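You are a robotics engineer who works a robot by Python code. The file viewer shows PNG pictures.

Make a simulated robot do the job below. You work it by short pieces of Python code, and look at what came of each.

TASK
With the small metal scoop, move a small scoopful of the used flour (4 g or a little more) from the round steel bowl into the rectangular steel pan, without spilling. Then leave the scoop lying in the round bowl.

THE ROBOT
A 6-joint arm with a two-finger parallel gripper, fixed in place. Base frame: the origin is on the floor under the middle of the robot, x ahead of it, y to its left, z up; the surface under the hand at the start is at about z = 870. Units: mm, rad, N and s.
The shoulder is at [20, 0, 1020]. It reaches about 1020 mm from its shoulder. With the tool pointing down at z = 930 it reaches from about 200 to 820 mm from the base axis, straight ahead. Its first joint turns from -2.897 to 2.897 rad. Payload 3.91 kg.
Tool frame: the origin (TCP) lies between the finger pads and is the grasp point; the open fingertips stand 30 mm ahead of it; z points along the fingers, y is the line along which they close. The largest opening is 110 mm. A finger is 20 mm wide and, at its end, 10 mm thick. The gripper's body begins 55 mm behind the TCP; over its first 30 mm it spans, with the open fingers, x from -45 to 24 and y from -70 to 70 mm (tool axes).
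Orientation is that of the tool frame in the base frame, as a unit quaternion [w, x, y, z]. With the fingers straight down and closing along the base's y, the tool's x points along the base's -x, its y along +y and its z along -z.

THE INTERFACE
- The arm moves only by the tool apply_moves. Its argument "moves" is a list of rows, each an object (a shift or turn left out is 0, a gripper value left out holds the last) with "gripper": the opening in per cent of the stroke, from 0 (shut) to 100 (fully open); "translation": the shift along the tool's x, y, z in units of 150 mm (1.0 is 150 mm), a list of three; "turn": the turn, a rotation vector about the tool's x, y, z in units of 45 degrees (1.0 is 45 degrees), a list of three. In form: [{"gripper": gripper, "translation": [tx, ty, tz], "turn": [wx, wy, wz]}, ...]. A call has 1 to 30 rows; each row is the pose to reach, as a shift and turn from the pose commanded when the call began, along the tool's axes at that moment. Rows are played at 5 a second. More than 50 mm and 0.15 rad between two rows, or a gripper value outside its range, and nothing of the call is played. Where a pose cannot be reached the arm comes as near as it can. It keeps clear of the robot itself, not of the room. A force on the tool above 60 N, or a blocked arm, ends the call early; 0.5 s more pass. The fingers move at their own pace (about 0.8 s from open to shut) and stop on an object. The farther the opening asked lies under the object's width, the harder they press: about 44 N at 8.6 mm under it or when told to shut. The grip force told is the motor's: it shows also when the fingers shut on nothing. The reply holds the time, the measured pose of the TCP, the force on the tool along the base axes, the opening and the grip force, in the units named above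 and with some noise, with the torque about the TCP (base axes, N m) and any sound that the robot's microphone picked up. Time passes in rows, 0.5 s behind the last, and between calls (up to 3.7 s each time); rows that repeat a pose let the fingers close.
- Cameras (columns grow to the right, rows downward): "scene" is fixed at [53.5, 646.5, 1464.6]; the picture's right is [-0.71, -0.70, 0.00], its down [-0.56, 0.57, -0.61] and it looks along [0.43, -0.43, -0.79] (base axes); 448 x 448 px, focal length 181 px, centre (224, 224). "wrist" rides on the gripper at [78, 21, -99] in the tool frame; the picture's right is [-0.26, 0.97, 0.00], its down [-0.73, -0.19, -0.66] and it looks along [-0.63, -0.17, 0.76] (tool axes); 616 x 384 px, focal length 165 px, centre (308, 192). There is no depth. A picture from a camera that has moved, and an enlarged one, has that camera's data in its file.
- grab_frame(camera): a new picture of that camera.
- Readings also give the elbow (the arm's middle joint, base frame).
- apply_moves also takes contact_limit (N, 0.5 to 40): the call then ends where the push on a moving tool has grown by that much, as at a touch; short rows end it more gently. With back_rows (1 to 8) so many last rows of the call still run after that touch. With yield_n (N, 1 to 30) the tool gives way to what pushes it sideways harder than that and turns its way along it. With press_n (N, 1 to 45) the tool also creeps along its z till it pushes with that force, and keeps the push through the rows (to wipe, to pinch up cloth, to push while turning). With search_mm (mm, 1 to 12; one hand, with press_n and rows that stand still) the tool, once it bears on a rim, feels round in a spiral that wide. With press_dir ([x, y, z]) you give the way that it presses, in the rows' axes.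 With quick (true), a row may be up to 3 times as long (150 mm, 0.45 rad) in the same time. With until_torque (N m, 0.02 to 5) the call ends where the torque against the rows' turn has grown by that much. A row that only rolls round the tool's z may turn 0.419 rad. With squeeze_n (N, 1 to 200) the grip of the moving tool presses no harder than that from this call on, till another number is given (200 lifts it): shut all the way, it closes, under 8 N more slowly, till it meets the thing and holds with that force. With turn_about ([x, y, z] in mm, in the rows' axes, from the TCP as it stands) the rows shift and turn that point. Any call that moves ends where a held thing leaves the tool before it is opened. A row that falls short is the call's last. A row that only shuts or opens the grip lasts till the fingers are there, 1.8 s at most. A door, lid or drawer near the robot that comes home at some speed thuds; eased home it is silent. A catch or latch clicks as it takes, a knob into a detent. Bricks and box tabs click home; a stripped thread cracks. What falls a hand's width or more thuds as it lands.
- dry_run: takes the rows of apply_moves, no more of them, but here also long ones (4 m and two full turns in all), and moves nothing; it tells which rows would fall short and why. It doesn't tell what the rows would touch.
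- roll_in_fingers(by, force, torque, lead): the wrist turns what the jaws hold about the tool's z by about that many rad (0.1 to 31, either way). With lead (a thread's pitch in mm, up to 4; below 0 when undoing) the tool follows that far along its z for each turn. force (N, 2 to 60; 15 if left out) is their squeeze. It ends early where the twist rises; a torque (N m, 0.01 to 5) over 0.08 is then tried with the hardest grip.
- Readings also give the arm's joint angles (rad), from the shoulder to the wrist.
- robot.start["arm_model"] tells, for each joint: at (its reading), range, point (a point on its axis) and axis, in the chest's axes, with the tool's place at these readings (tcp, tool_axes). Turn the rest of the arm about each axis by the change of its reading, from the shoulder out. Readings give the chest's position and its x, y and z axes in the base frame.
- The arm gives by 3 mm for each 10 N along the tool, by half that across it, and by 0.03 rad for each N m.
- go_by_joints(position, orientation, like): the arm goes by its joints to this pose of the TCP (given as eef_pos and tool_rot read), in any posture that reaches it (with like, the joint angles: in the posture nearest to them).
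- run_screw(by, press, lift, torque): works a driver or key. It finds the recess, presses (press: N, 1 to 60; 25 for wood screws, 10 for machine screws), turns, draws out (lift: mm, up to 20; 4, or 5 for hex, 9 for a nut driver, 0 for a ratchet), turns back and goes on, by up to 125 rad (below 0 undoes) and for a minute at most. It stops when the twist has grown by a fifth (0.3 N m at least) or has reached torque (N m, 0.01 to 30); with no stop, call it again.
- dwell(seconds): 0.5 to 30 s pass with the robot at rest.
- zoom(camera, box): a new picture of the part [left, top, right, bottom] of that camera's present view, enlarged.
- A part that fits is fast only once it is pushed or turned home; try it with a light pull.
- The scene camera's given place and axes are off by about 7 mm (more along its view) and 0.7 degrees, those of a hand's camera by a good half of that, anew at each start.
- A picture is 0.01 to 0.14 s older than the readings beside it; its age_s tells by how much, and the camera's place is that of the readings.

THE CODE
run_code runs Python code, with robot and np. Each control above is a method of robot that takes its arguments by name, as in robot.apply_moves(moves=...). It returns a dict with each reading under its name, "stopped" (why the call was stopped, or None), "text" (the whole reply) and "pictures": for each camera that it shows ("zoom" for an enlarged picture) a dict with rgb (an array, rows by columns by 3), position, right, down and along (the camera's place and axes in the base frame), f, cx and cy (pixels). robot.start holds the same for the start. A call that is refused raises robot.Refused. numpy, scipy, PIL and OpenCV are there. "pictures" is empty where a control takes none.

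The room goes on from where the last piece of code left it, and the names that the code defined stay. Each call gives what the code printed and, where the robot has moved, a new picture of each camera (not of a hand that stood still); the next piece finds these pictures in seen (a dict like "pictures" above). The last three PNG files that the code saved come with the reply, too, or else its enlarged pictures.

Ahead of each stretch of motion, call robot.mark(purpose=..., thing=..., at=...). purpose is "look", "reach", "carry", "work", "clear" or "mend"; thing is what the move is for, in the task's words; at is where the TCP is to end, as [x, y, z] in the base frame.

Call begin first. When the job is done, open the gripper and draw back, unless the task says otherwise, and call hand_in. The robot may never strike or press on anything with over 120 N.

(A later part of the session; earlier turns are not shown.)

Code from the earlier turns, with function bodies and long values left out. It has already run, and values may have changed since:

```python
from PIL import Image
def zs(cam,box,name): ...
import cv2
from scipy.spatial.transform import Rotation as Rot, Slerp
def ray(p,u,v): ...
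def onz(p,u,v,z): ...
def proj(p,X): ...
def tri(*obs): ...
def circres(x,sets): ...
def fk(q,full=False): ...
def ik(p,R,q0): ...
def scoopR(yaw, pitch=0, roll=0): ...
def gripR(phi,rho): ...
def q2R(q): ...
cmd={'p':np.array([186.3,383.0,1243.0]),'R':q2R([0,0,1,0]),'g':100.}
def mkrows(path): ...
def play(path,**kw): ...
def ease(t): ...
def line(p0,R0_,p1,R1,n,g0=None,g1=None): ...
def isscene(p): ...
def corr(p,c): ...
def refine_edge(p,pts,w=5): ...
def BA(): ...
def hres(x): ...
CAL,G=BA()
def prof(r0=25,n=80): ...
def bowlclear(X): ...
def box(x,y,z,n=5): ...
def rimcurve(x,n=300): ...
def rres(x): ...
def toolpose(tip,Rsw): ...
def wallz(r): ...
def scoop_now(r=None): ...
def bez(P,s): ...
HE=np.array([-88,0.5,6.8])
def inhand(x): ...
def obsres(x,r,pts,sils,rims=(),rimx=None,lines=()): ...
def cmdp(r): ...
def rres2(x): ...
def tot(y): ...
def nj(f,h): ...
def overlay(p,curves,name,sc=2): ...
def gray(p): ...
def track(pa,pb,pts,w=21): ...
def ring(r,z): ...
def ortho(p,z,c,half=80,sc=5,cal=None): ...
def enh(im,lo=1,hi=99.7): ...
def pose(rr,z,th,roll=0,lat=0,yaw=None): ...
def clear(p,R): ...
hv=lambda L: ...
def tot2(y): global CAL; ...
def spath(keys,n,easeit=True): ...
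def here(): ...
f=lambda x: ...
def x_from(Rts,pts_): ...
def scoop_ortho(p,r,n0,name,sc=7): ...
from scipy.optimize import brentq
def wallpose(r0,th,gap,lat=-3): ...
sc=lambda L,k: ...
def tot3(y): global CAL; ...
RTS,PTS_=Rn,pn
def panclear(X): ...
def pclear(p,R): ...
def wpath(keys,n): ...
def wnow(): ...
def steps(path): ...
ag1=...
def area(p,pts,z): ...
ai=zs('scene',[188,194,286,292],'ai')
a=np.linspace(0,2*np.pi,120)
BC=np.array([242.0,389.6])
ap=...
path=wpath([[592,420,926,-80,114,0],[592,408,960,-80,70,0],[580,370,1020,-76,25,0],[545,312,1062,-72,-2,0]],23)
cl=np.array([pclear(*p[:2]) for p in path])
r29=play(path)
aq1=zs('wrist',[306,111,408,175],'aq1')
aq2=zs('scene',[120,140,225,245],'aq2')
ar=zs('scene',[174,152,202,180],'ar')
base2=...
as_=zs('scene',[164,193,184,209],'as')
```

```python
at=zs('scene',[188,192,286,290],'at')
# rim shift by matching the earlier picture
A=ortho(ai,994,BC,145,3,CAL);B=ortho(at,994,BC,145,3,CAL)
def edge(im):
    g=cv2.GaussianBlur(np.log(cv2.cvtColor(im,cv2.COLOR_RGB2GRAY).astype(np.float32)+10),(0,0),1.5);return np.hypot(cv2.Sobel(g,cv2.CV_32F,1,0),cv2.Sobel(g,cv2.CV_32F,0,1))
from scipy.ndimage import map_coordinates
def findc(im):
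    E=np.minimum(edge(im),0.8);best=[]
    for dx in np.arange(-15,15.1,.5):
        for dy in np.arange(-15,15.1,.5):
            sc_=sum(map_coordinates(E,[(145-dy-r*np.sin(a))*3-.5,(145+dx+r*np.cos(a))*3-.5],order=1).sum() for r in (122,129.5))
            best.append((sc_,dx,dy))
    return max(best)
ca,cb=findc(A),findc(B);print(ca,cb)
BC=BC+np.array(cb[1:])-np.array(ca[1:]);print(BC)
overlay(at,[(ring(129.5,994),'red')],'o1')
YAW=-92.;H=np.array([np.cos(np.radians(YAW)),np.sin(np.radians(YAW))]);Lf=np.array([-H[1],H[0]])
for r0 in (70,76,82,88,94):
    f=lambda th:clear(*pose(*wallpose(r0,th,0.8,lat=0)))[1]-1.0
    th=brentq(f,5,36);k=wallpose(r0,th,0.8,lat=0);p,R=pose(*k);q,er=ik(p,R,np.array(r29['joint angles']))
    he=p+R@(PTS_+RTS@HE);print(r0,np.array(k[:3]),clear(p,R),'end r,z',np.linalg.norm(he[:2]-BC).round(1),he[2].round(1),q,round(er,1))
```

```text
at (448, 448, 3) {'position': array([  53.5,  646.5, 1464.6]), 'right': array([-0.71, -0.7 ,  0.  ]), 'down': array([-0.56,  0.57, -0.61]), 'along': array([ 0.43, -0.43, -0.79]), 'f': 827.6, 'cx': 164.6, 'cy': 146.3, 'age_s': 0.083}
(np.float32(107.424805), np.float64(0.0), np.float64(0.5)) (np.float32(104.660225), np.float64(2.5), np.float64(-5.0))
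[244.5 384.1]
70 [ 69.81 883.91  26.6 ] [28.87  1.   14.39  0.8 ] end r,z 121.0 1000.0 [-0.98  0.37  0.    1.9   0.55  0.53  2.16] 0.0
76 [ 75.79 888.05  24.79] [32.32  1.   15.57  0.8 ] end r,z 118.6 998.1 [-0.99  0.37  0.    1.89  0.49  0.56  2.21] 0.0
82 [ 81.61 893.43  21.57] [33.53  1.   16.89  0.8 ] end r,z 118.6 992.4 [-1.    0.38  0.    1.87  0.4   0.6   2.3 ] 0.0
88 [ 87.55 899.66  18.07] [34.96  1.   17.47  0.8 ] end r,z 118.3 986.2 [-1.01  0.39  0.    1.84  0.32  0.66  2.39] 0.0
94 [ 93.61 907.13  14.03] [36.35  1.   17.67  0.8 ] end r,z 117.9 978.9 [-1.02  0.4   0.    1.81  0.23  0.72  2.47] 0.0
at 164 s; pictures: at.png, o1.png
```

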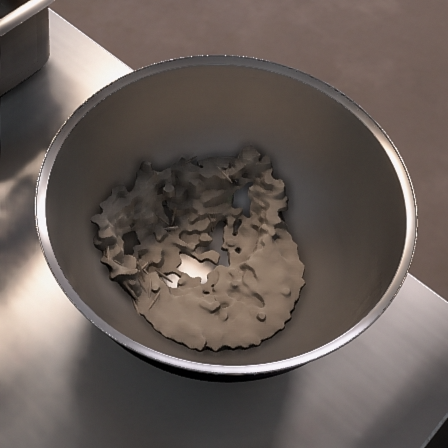

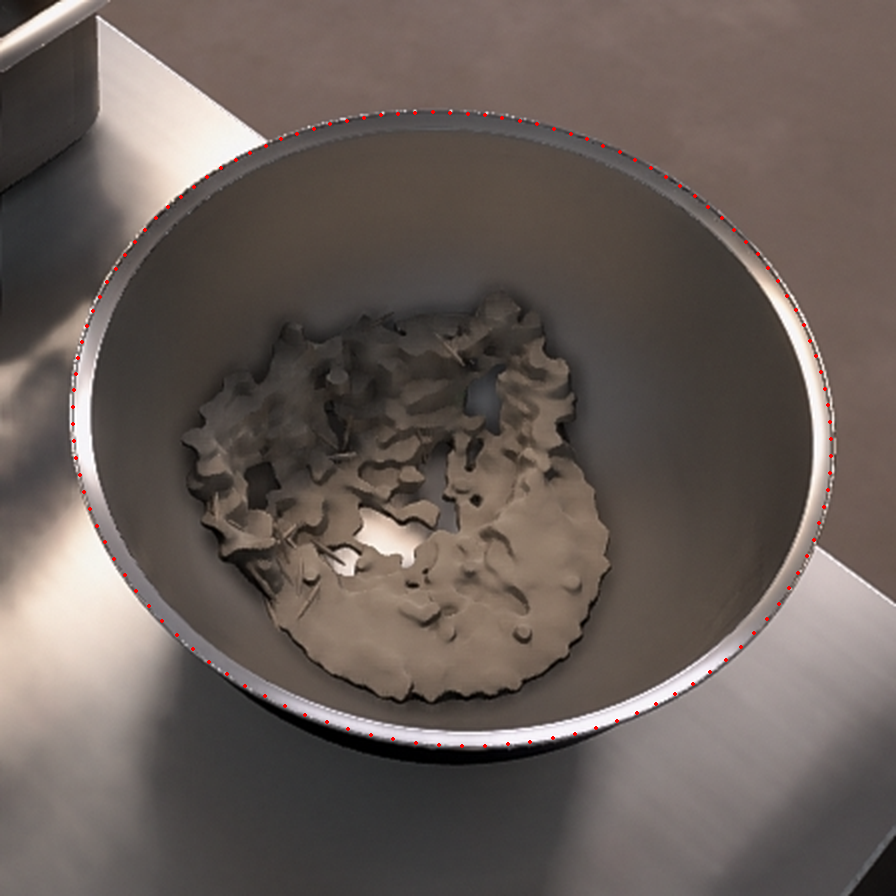

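```python
r0=90;th=brentq(lambda th:clear(*pose(*wallpose(r0,th,0.8,lat=0)))[1]-1.0,5,36);k=wallpose(r0,th,0.8,lat=0)
tf=np.r_[BC+H*k[0],k[1]];print(tf,th)
path=wpath([wnow(),[430,335,1072,-78,-10,0],[300,325,1050,-87,-4,0],[tf[0]+5,tf[1]+3,985,-92,10,0],[tf[0],tf[1]-2,tf[2]+14,-92,th,0]],28)
path2=[toolpose(tf+[0,-2*max(0,dz)/14,dz],scoopR(-92,th,0))+(0,) for dz in np.linspace(12,-2,8)]
cl=np.array([np.minimum(clear(*p[:2]),pclear(*p[:2])) for p in path]);print(cl.min(0),steps(path))
d=robot.dry_run(moves=mkrows(path+path2[-1:]));print(d['text'])
if cl.min()>3 and 'every row is in reach' in d['text']:
    robot.mark(purpose='carry',thing='small metal scoop',at=[float(x) for x in path2[-1][0]])
    r30=play(path)
    if r30['stopped'] is None: r31=play(path2,contact_limit=2)
    au1=zs('wrist',[200,55,420,235],'au1')
    au2=zs('scene',[188,192,286,290],'au2');Image.fromarray(enh(au2['rgb'],1,90)).resize((896,896),Image.LANCZOS).save('au2.png')
```

```text
[241.37 294.49 901.91] 16.752838421623142
[29.24  4.14 24.81  7.18] [17.33  0.06]
every row is in reach
clock: 170.5
eef_pos: [245.0, 428.7, 970.2]
tool_rot: [-0.119, 0.71, 0.686, 0.102]
wrist_force: [0.0, -0.5, -1.8]
torque: [0.04, -0.01, 0.0]
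grip_width: 16.3
grasp_force: 44.0
joint angles: [-1.011, 0.368, 0.0, 1.822, 0.281, 0.712, 2.424]
elbow: [86.1, 106.2, 1422.1]
joints allow a turn about the tool's z of: [0.524, -5.411]
chest position: [-0.3, 0.3, 1019.7]
chest axes: [[1.0, 0.0, 0.0], [0.0, 1.0, 0.0001], [0.0, -0.0001, 1.0]]
err [-0.95 -0.09 -1.28] [-0.04  0.16  0.1 ]
clock: 172.3
eef_pos: [246.1, 429.2, 963.8]
tool_rot: [-0.12, 0.71, 0.686, 0.102]
wrist_force: [-0.1, 0.5, -0.4]
torque: [0.05, -0.01, 0.01]
grip_width: 16.3
grasp_force: 43.7
joint angles: [-1.012, 0.379, 0.0, 1.826, 0.281, 0.698, 2.423]
elbow: [89.6, 104.1, 1421.7]
joints allow a turn about the tool's z of: [0.524, -5.411]
chest position: [-0.3, 0.4, 1019.7]
chest axes: [[1.0, 0.0, 0.0], [0.0, 1.0, 0.0], [0.0, 0.0, 1.0]]
stopped in row 5: the force on the tool changed by as much as was asked; the commanded pose now lies on the row's line, as far along as the tool got
err [0. 0. 0.] [0. 0. 0.]
au1 (384, 616, 3) {'position': array([ 270.7,  474. , 1083.5]), 'right': array([ 0.96, -0.27, -0.11]), 'down': array([-0.21, -0.89,  0.4 ]), 'along': array([-0.21, -0.36, -0.91]), 'f': 351.4, 'cx': 303.7, 'cy': 292.3, 'age_s': 0.033}
au2 (448, 448, 3) {'position': array([  53.5,  646.5, 1464.6]), 'right': array([-0.71, -0.7 ,  0.  ]), 'down': array([-0.56,  0.57, -0.61]), 'along': array([ 0.43, -0.43, -0.79]), 'f': 827.6, 'cx': 164.6, 'cy': 146.3, 'age_s': 0.058}
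at 172 s; pictures: scene, wrist, au1.png, au2.png
```

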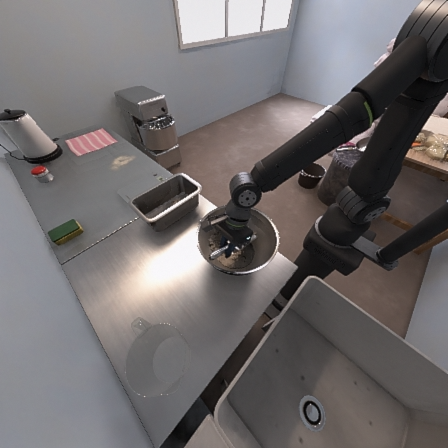

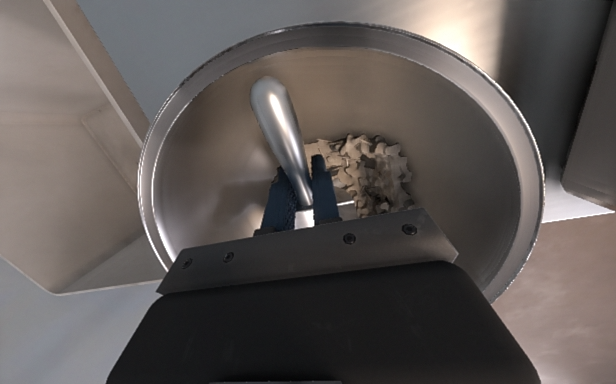

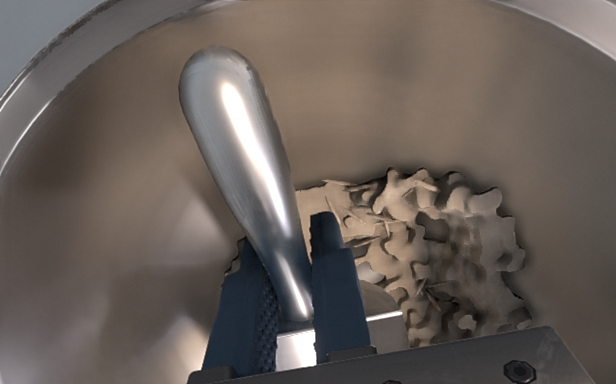

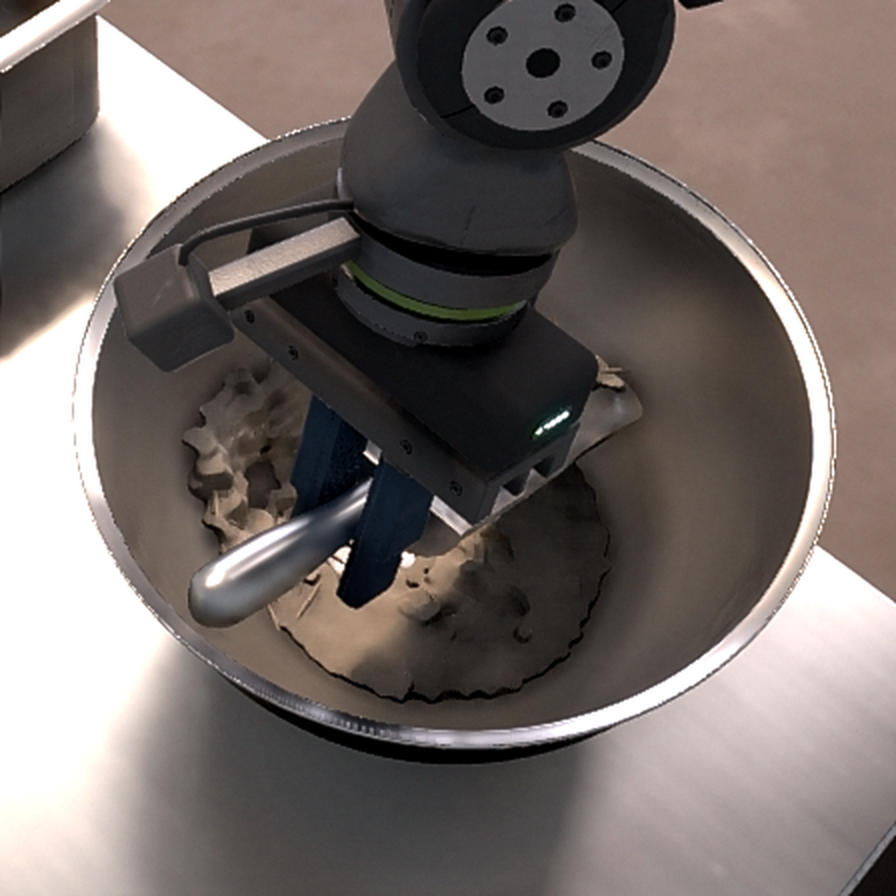

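```python
pf,Rf=toolpose(tf,scoopR(-92,th,0))
robot.mark(purpose='carry',thing='small metal scoop',at=[float(x) for x in pf])
r32=play([(cmd['p']+(pf-cmd['p'])*s,cmd['R'],0) for s in (.25,.5,.75,1)],contact_limit=3)
pc=cmd['p'].copy();Rc=cmd['R'].copy();pend=np.array([300,420,1190.]);Rend=scoopR(-75)@gripR(0,0)
robot.mark(purpose='clear',thing='small metal scoop',at=[float(x) for x in pend])
r33=play([(pc,Rc,36)])
av1=zs('wrist',[200,55,420,235],'av1')
av2=zs('scene',[188,192,286,290],'av2');Image.fromarray(enh(av2['rgb'],1,90)).resize((896,896),Image.LANCZOS).save('av2.png')
```

```text
clock: 173.3
eef_pos: [246.2, 430.4, 964.8]
tool_rot: [-0.119, 0.71, 0.686, 0.101]
wrist_force: [0.3, -0.2, 0.8]
torque: [-0.04, 0.01, 0.0]
grip_width: 16.3
grasp_force: 43.9
joint angles: [-1.012, 0.382, 0.0, 1.822, 0.279, 0.698, 2.426]
elbow: [85.0, 109.2, 1420.9]
joints allow a turn about the tool's z of: [0.524, -5.411]
chest position: [-0.3, 0.4, 1019.7]
chest axes: [[1.0, 0.0, 0.0], [0.0, 1.0, 0.0], [0.0, 0.0, 1.0]]
stopped in row 3: the force on the tool changed by as much as was asked; the commanded pose now lies on the row's line, as far along as the tool got
err [0. 0. 0.] [0. 0. 0.]
clock: 174.1
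eef_pos: [245.4, 430.0, 964.4]
tool_rot: [-0.119, 0.71, 0.686, 0.101]
wrist_force: [-0.6, 1.0, 0.4]
mean force: [0.27, 0.73, 0.38]
torque: [0.01, 0.01, -0.06]
grip_width: 39.1
grasp_force: 0.0
joint angles: [-1.012, 0.38, 0.0, 1.826, 0.278, 0.698, 2.426]
elbow: [85.0, 109.2, 1420.9]
joints allow a turn about the tool's z of: [0.524, -5.411]
chest position: [-0.3, 0.4, 1019.7]
chest axes: [[1.0, 0.0, 0.0], [0.0, 1.0, 0.0], [0.0, 0.0, 1.0]]
err [-0.8 -0.4 -0.4] [0. 0. 0.]
av1 (384, 616, 3) {'position': array([ 271. ,  472.8, 1082.1]), 'right': array([ 0.96, -0.27, -0.1 ]), 'down': array([-0.21, -0.89,  0.41]), 'along': array([-0.2 , -0.37, -0.91]), 'f': 351.4, 'cx': 303.7, 'cy': 292.3, 'age_s': 0.031}
av2 (448, 448, 3) {'position': array([  53.5,  646.5, 1464.6]), 'right': array([-0.71, -0.7 ,  0.  ]), 'down': array([-0.56,  0.57, -0.61]), 'along': array([ 0.43, -0.43, -0.79]), 'f': 827.6, 'cx': 164.6, 'cy': 146.3, 'age_s': 0.089}
at 174 s; pictures: scene, wrist, av1.png, av2.png
```

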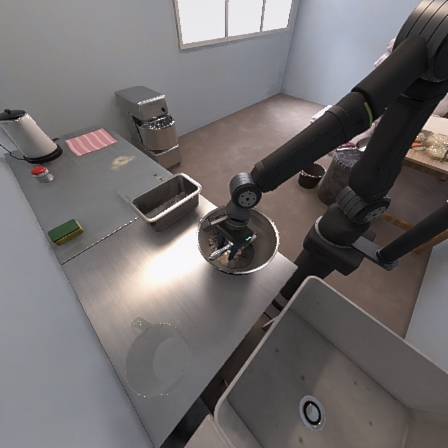

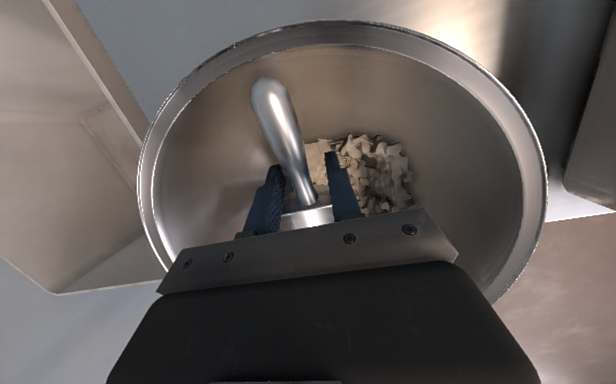

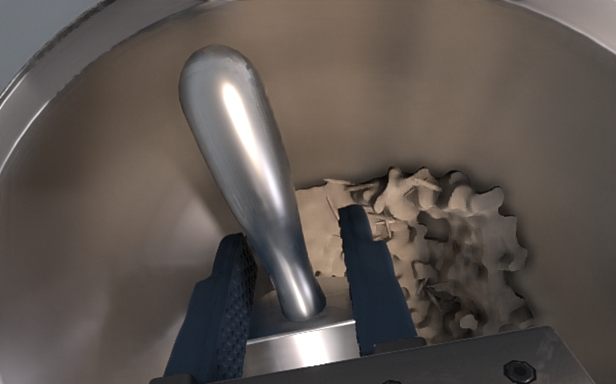

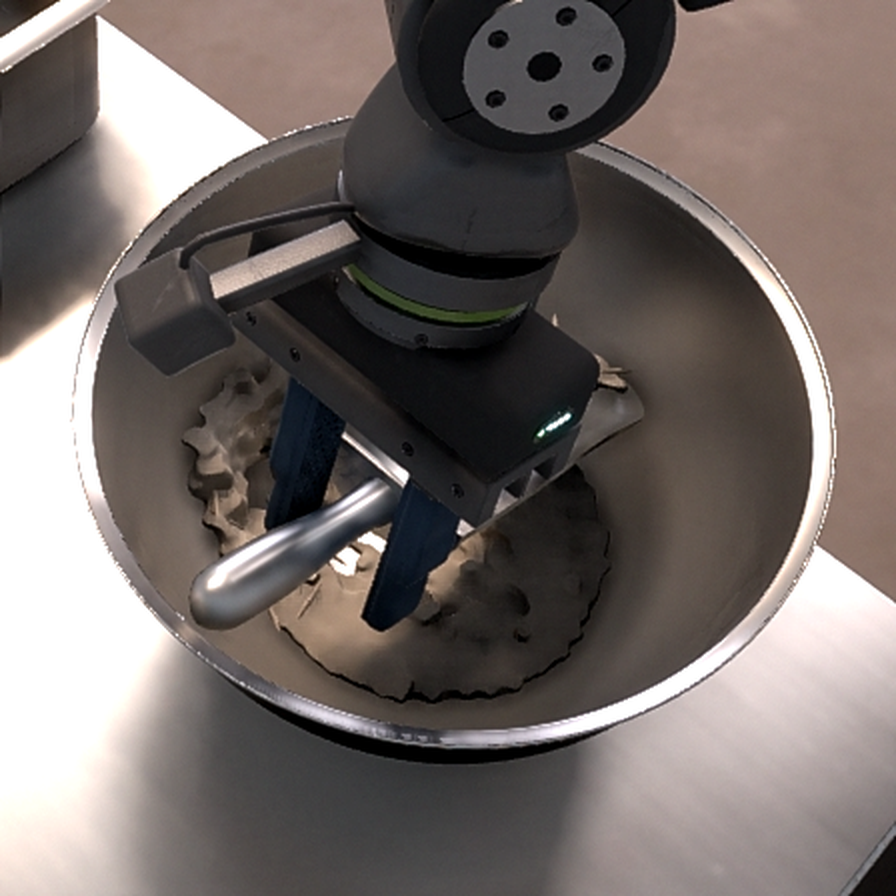

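```python
pend=np.array([330,430,1170.]);Rend=scoopR(-85)@gripR(0,0)
p1=pc-Rc[:,2]*110+Rc[:,0]*8;rv=Rot.from_matrix(Rend@Rc.T).as_rotvec();N=14;path=[]
for i in range(1,N+1):
    s=ease(i/N);w=ease(np.clip((i/N-0.3)/0.7,0,1))
    path.append((bez([pc,p1,p1+[5,5,60],pend],s),Rot.from_rotvec(rv*w).as_matrix()@Rc,36+64*min(1,w*1.4)))
print([Rc.T@(p[0]-pc) for p in path[:5]],steps(path))
robot.mark(purpose='clear',thing='small metal scoop',at=[float(x) for x in pend])
r34=play(path)
aw1=zs('scene',[125,165,305,300],'aw1');Image.fromarray(aw1['rgb']).resize((1120,1120),Image.LANCZOS).save('aw1.png')
aw2=zs('wrist',[170,30,470,215],'aw2');Image.fromarray(aw2['rgb']).resize((1232,768),Image.LANCZOS).save('aw2.png')
aw3=zs('scene',[188,192,286,290],'aw3');Image.fromarray(enh(aw3['rgb'],1,92)).resize((896,896),Image.LANCZOS).save('aw3.png')
```

```text
[array([ 0.36,  0.  , -4.78]), array([  1.47,   0.04, -17.78]), array([  3.47,   0.24, -36.74]), array([  6.54,   0.89, -59.25]), array([ 10.81,   2.47, -83.09])] [24.28  0.05]
clock: 177.2
eef_pos: [328.8, 429.6, 1171.1]
tool_rot: [0.001, 0.675, 0.738, 0.001]
wrist_force: [-0.5, -0.2, -0.1]
torque: [0.02, 0.04, 0.0]
grip_width: 110.0
grasp_force: 0.0
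joint angles: [-0.946, 0.382, 0.0, 1.227, 0.0, 1.529, 2.431]
elbow: [95.0, 105.5, 1421.7]
joints allow a turn about the tool's z of: [0.524, -5.411]
chest position: [-0.3, 0.4, 1019.7]
chest axes: [[1.0, 0.0, 0.0], [0.0, 1.0, 0.0], [0.0, 0.0, 1.0]]
err [-1.2 -0.4  1.1] [ 0.01 -0.16  0.11]
aw1 (448, 448, 3) {'position': array([  53.5,  646.5, 1464.6]), 'right': array([-0.71, -0.7 ,  0.  ]), 'down': array([-0.56,  0.57, -0.61]), 'along': array([ 0.43, -0.43, -0.79]), 'f': 450.6, 'cx': 246.4, 'cy': 202.8, 'age_s': 0.088}
aw2 (384, 616, 3) {'position': array([ 343.4,  509.2, 1270.7]), 'right': array([ 0.98, -0.17,  0.  ]), 'down': array([-0.13, -0.74,  0.65]), 'along': array([-0.11, -0.64, -0.76]), 'f': 338.2, 'cx': 283.4, 'cy': 334.7, 'age_s': 0.03}
aw3 (448, 448, 3) {'position': array([  53.5,  646.5, 1464.6]), 'right': array([-0.71, -0.7 ,  0.  ]), 'down': array([-0.56,  0.57, -0.61]), 'along': array([ 0.43, -0.43, -0.79]), 'f': 827.6, 'cx': 164.6, 'cy': 146.3, 'age_s': 0.088}
at 177 s; pictures: scene, wrist, aw1.png, aw2.png, aw3.png
```

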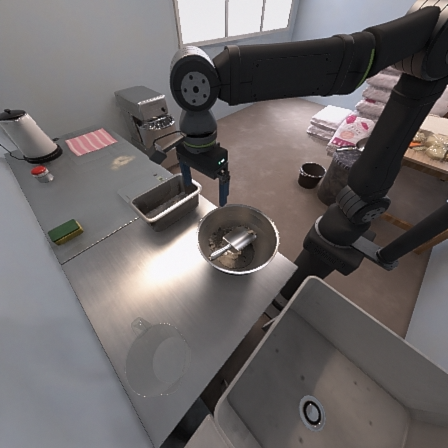

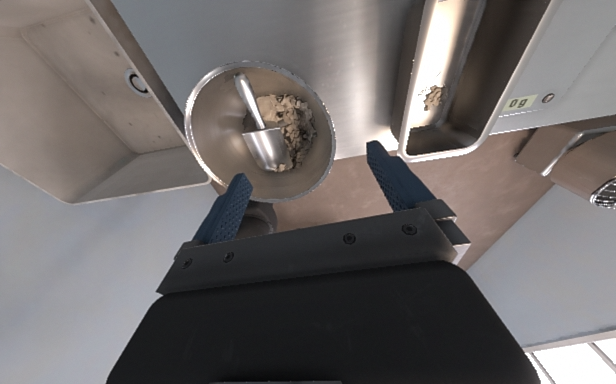

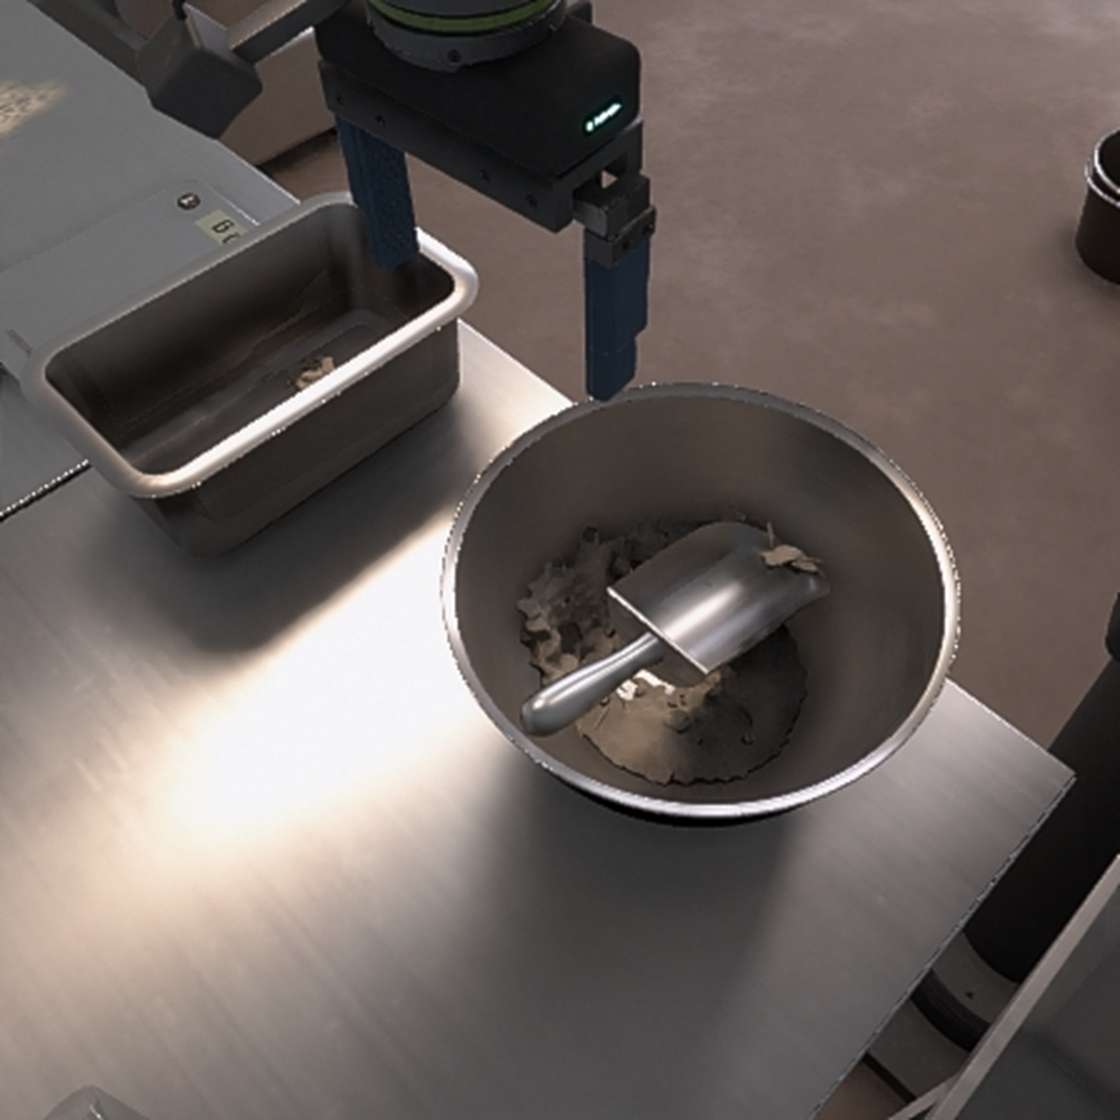

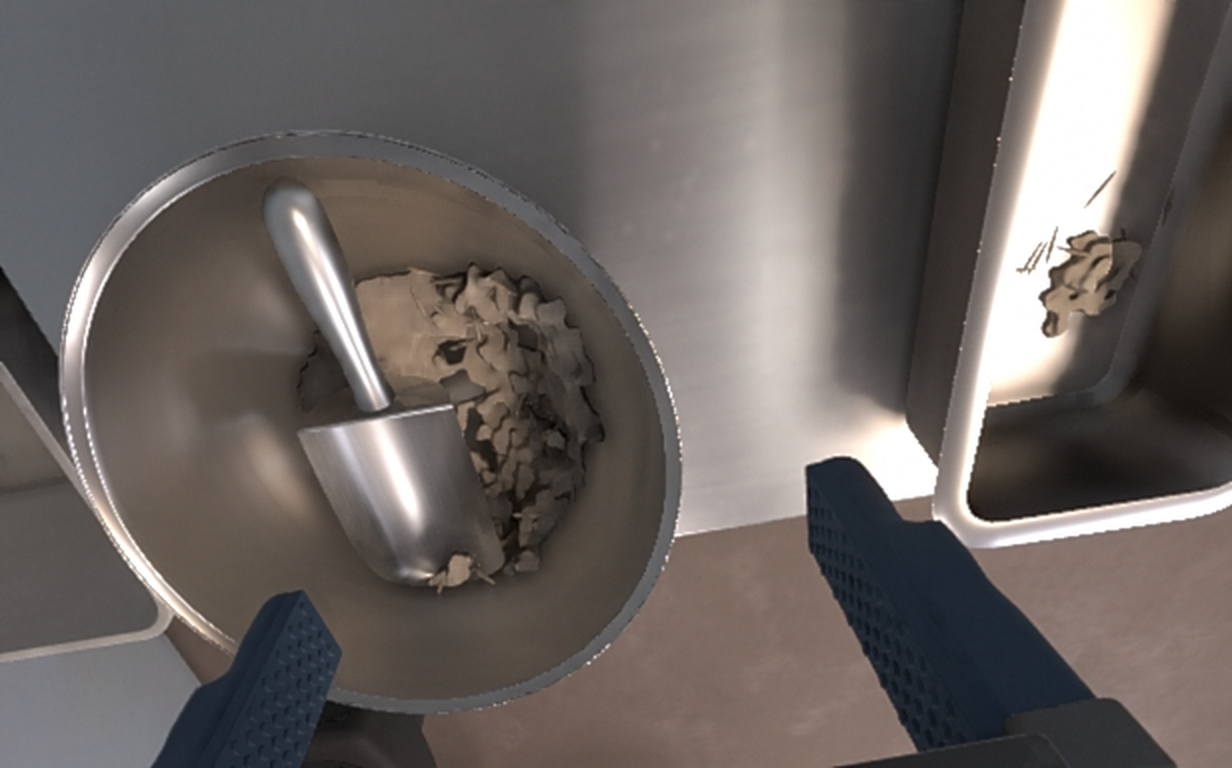

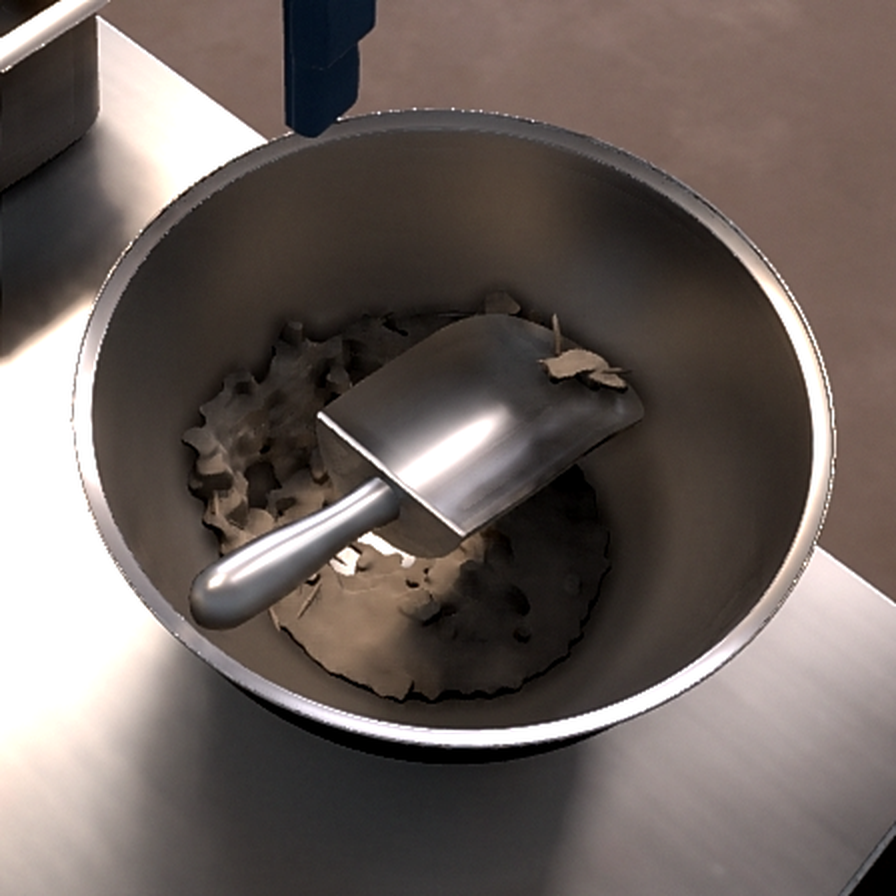

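Request:
hand_in()

```text
Handed in.
```

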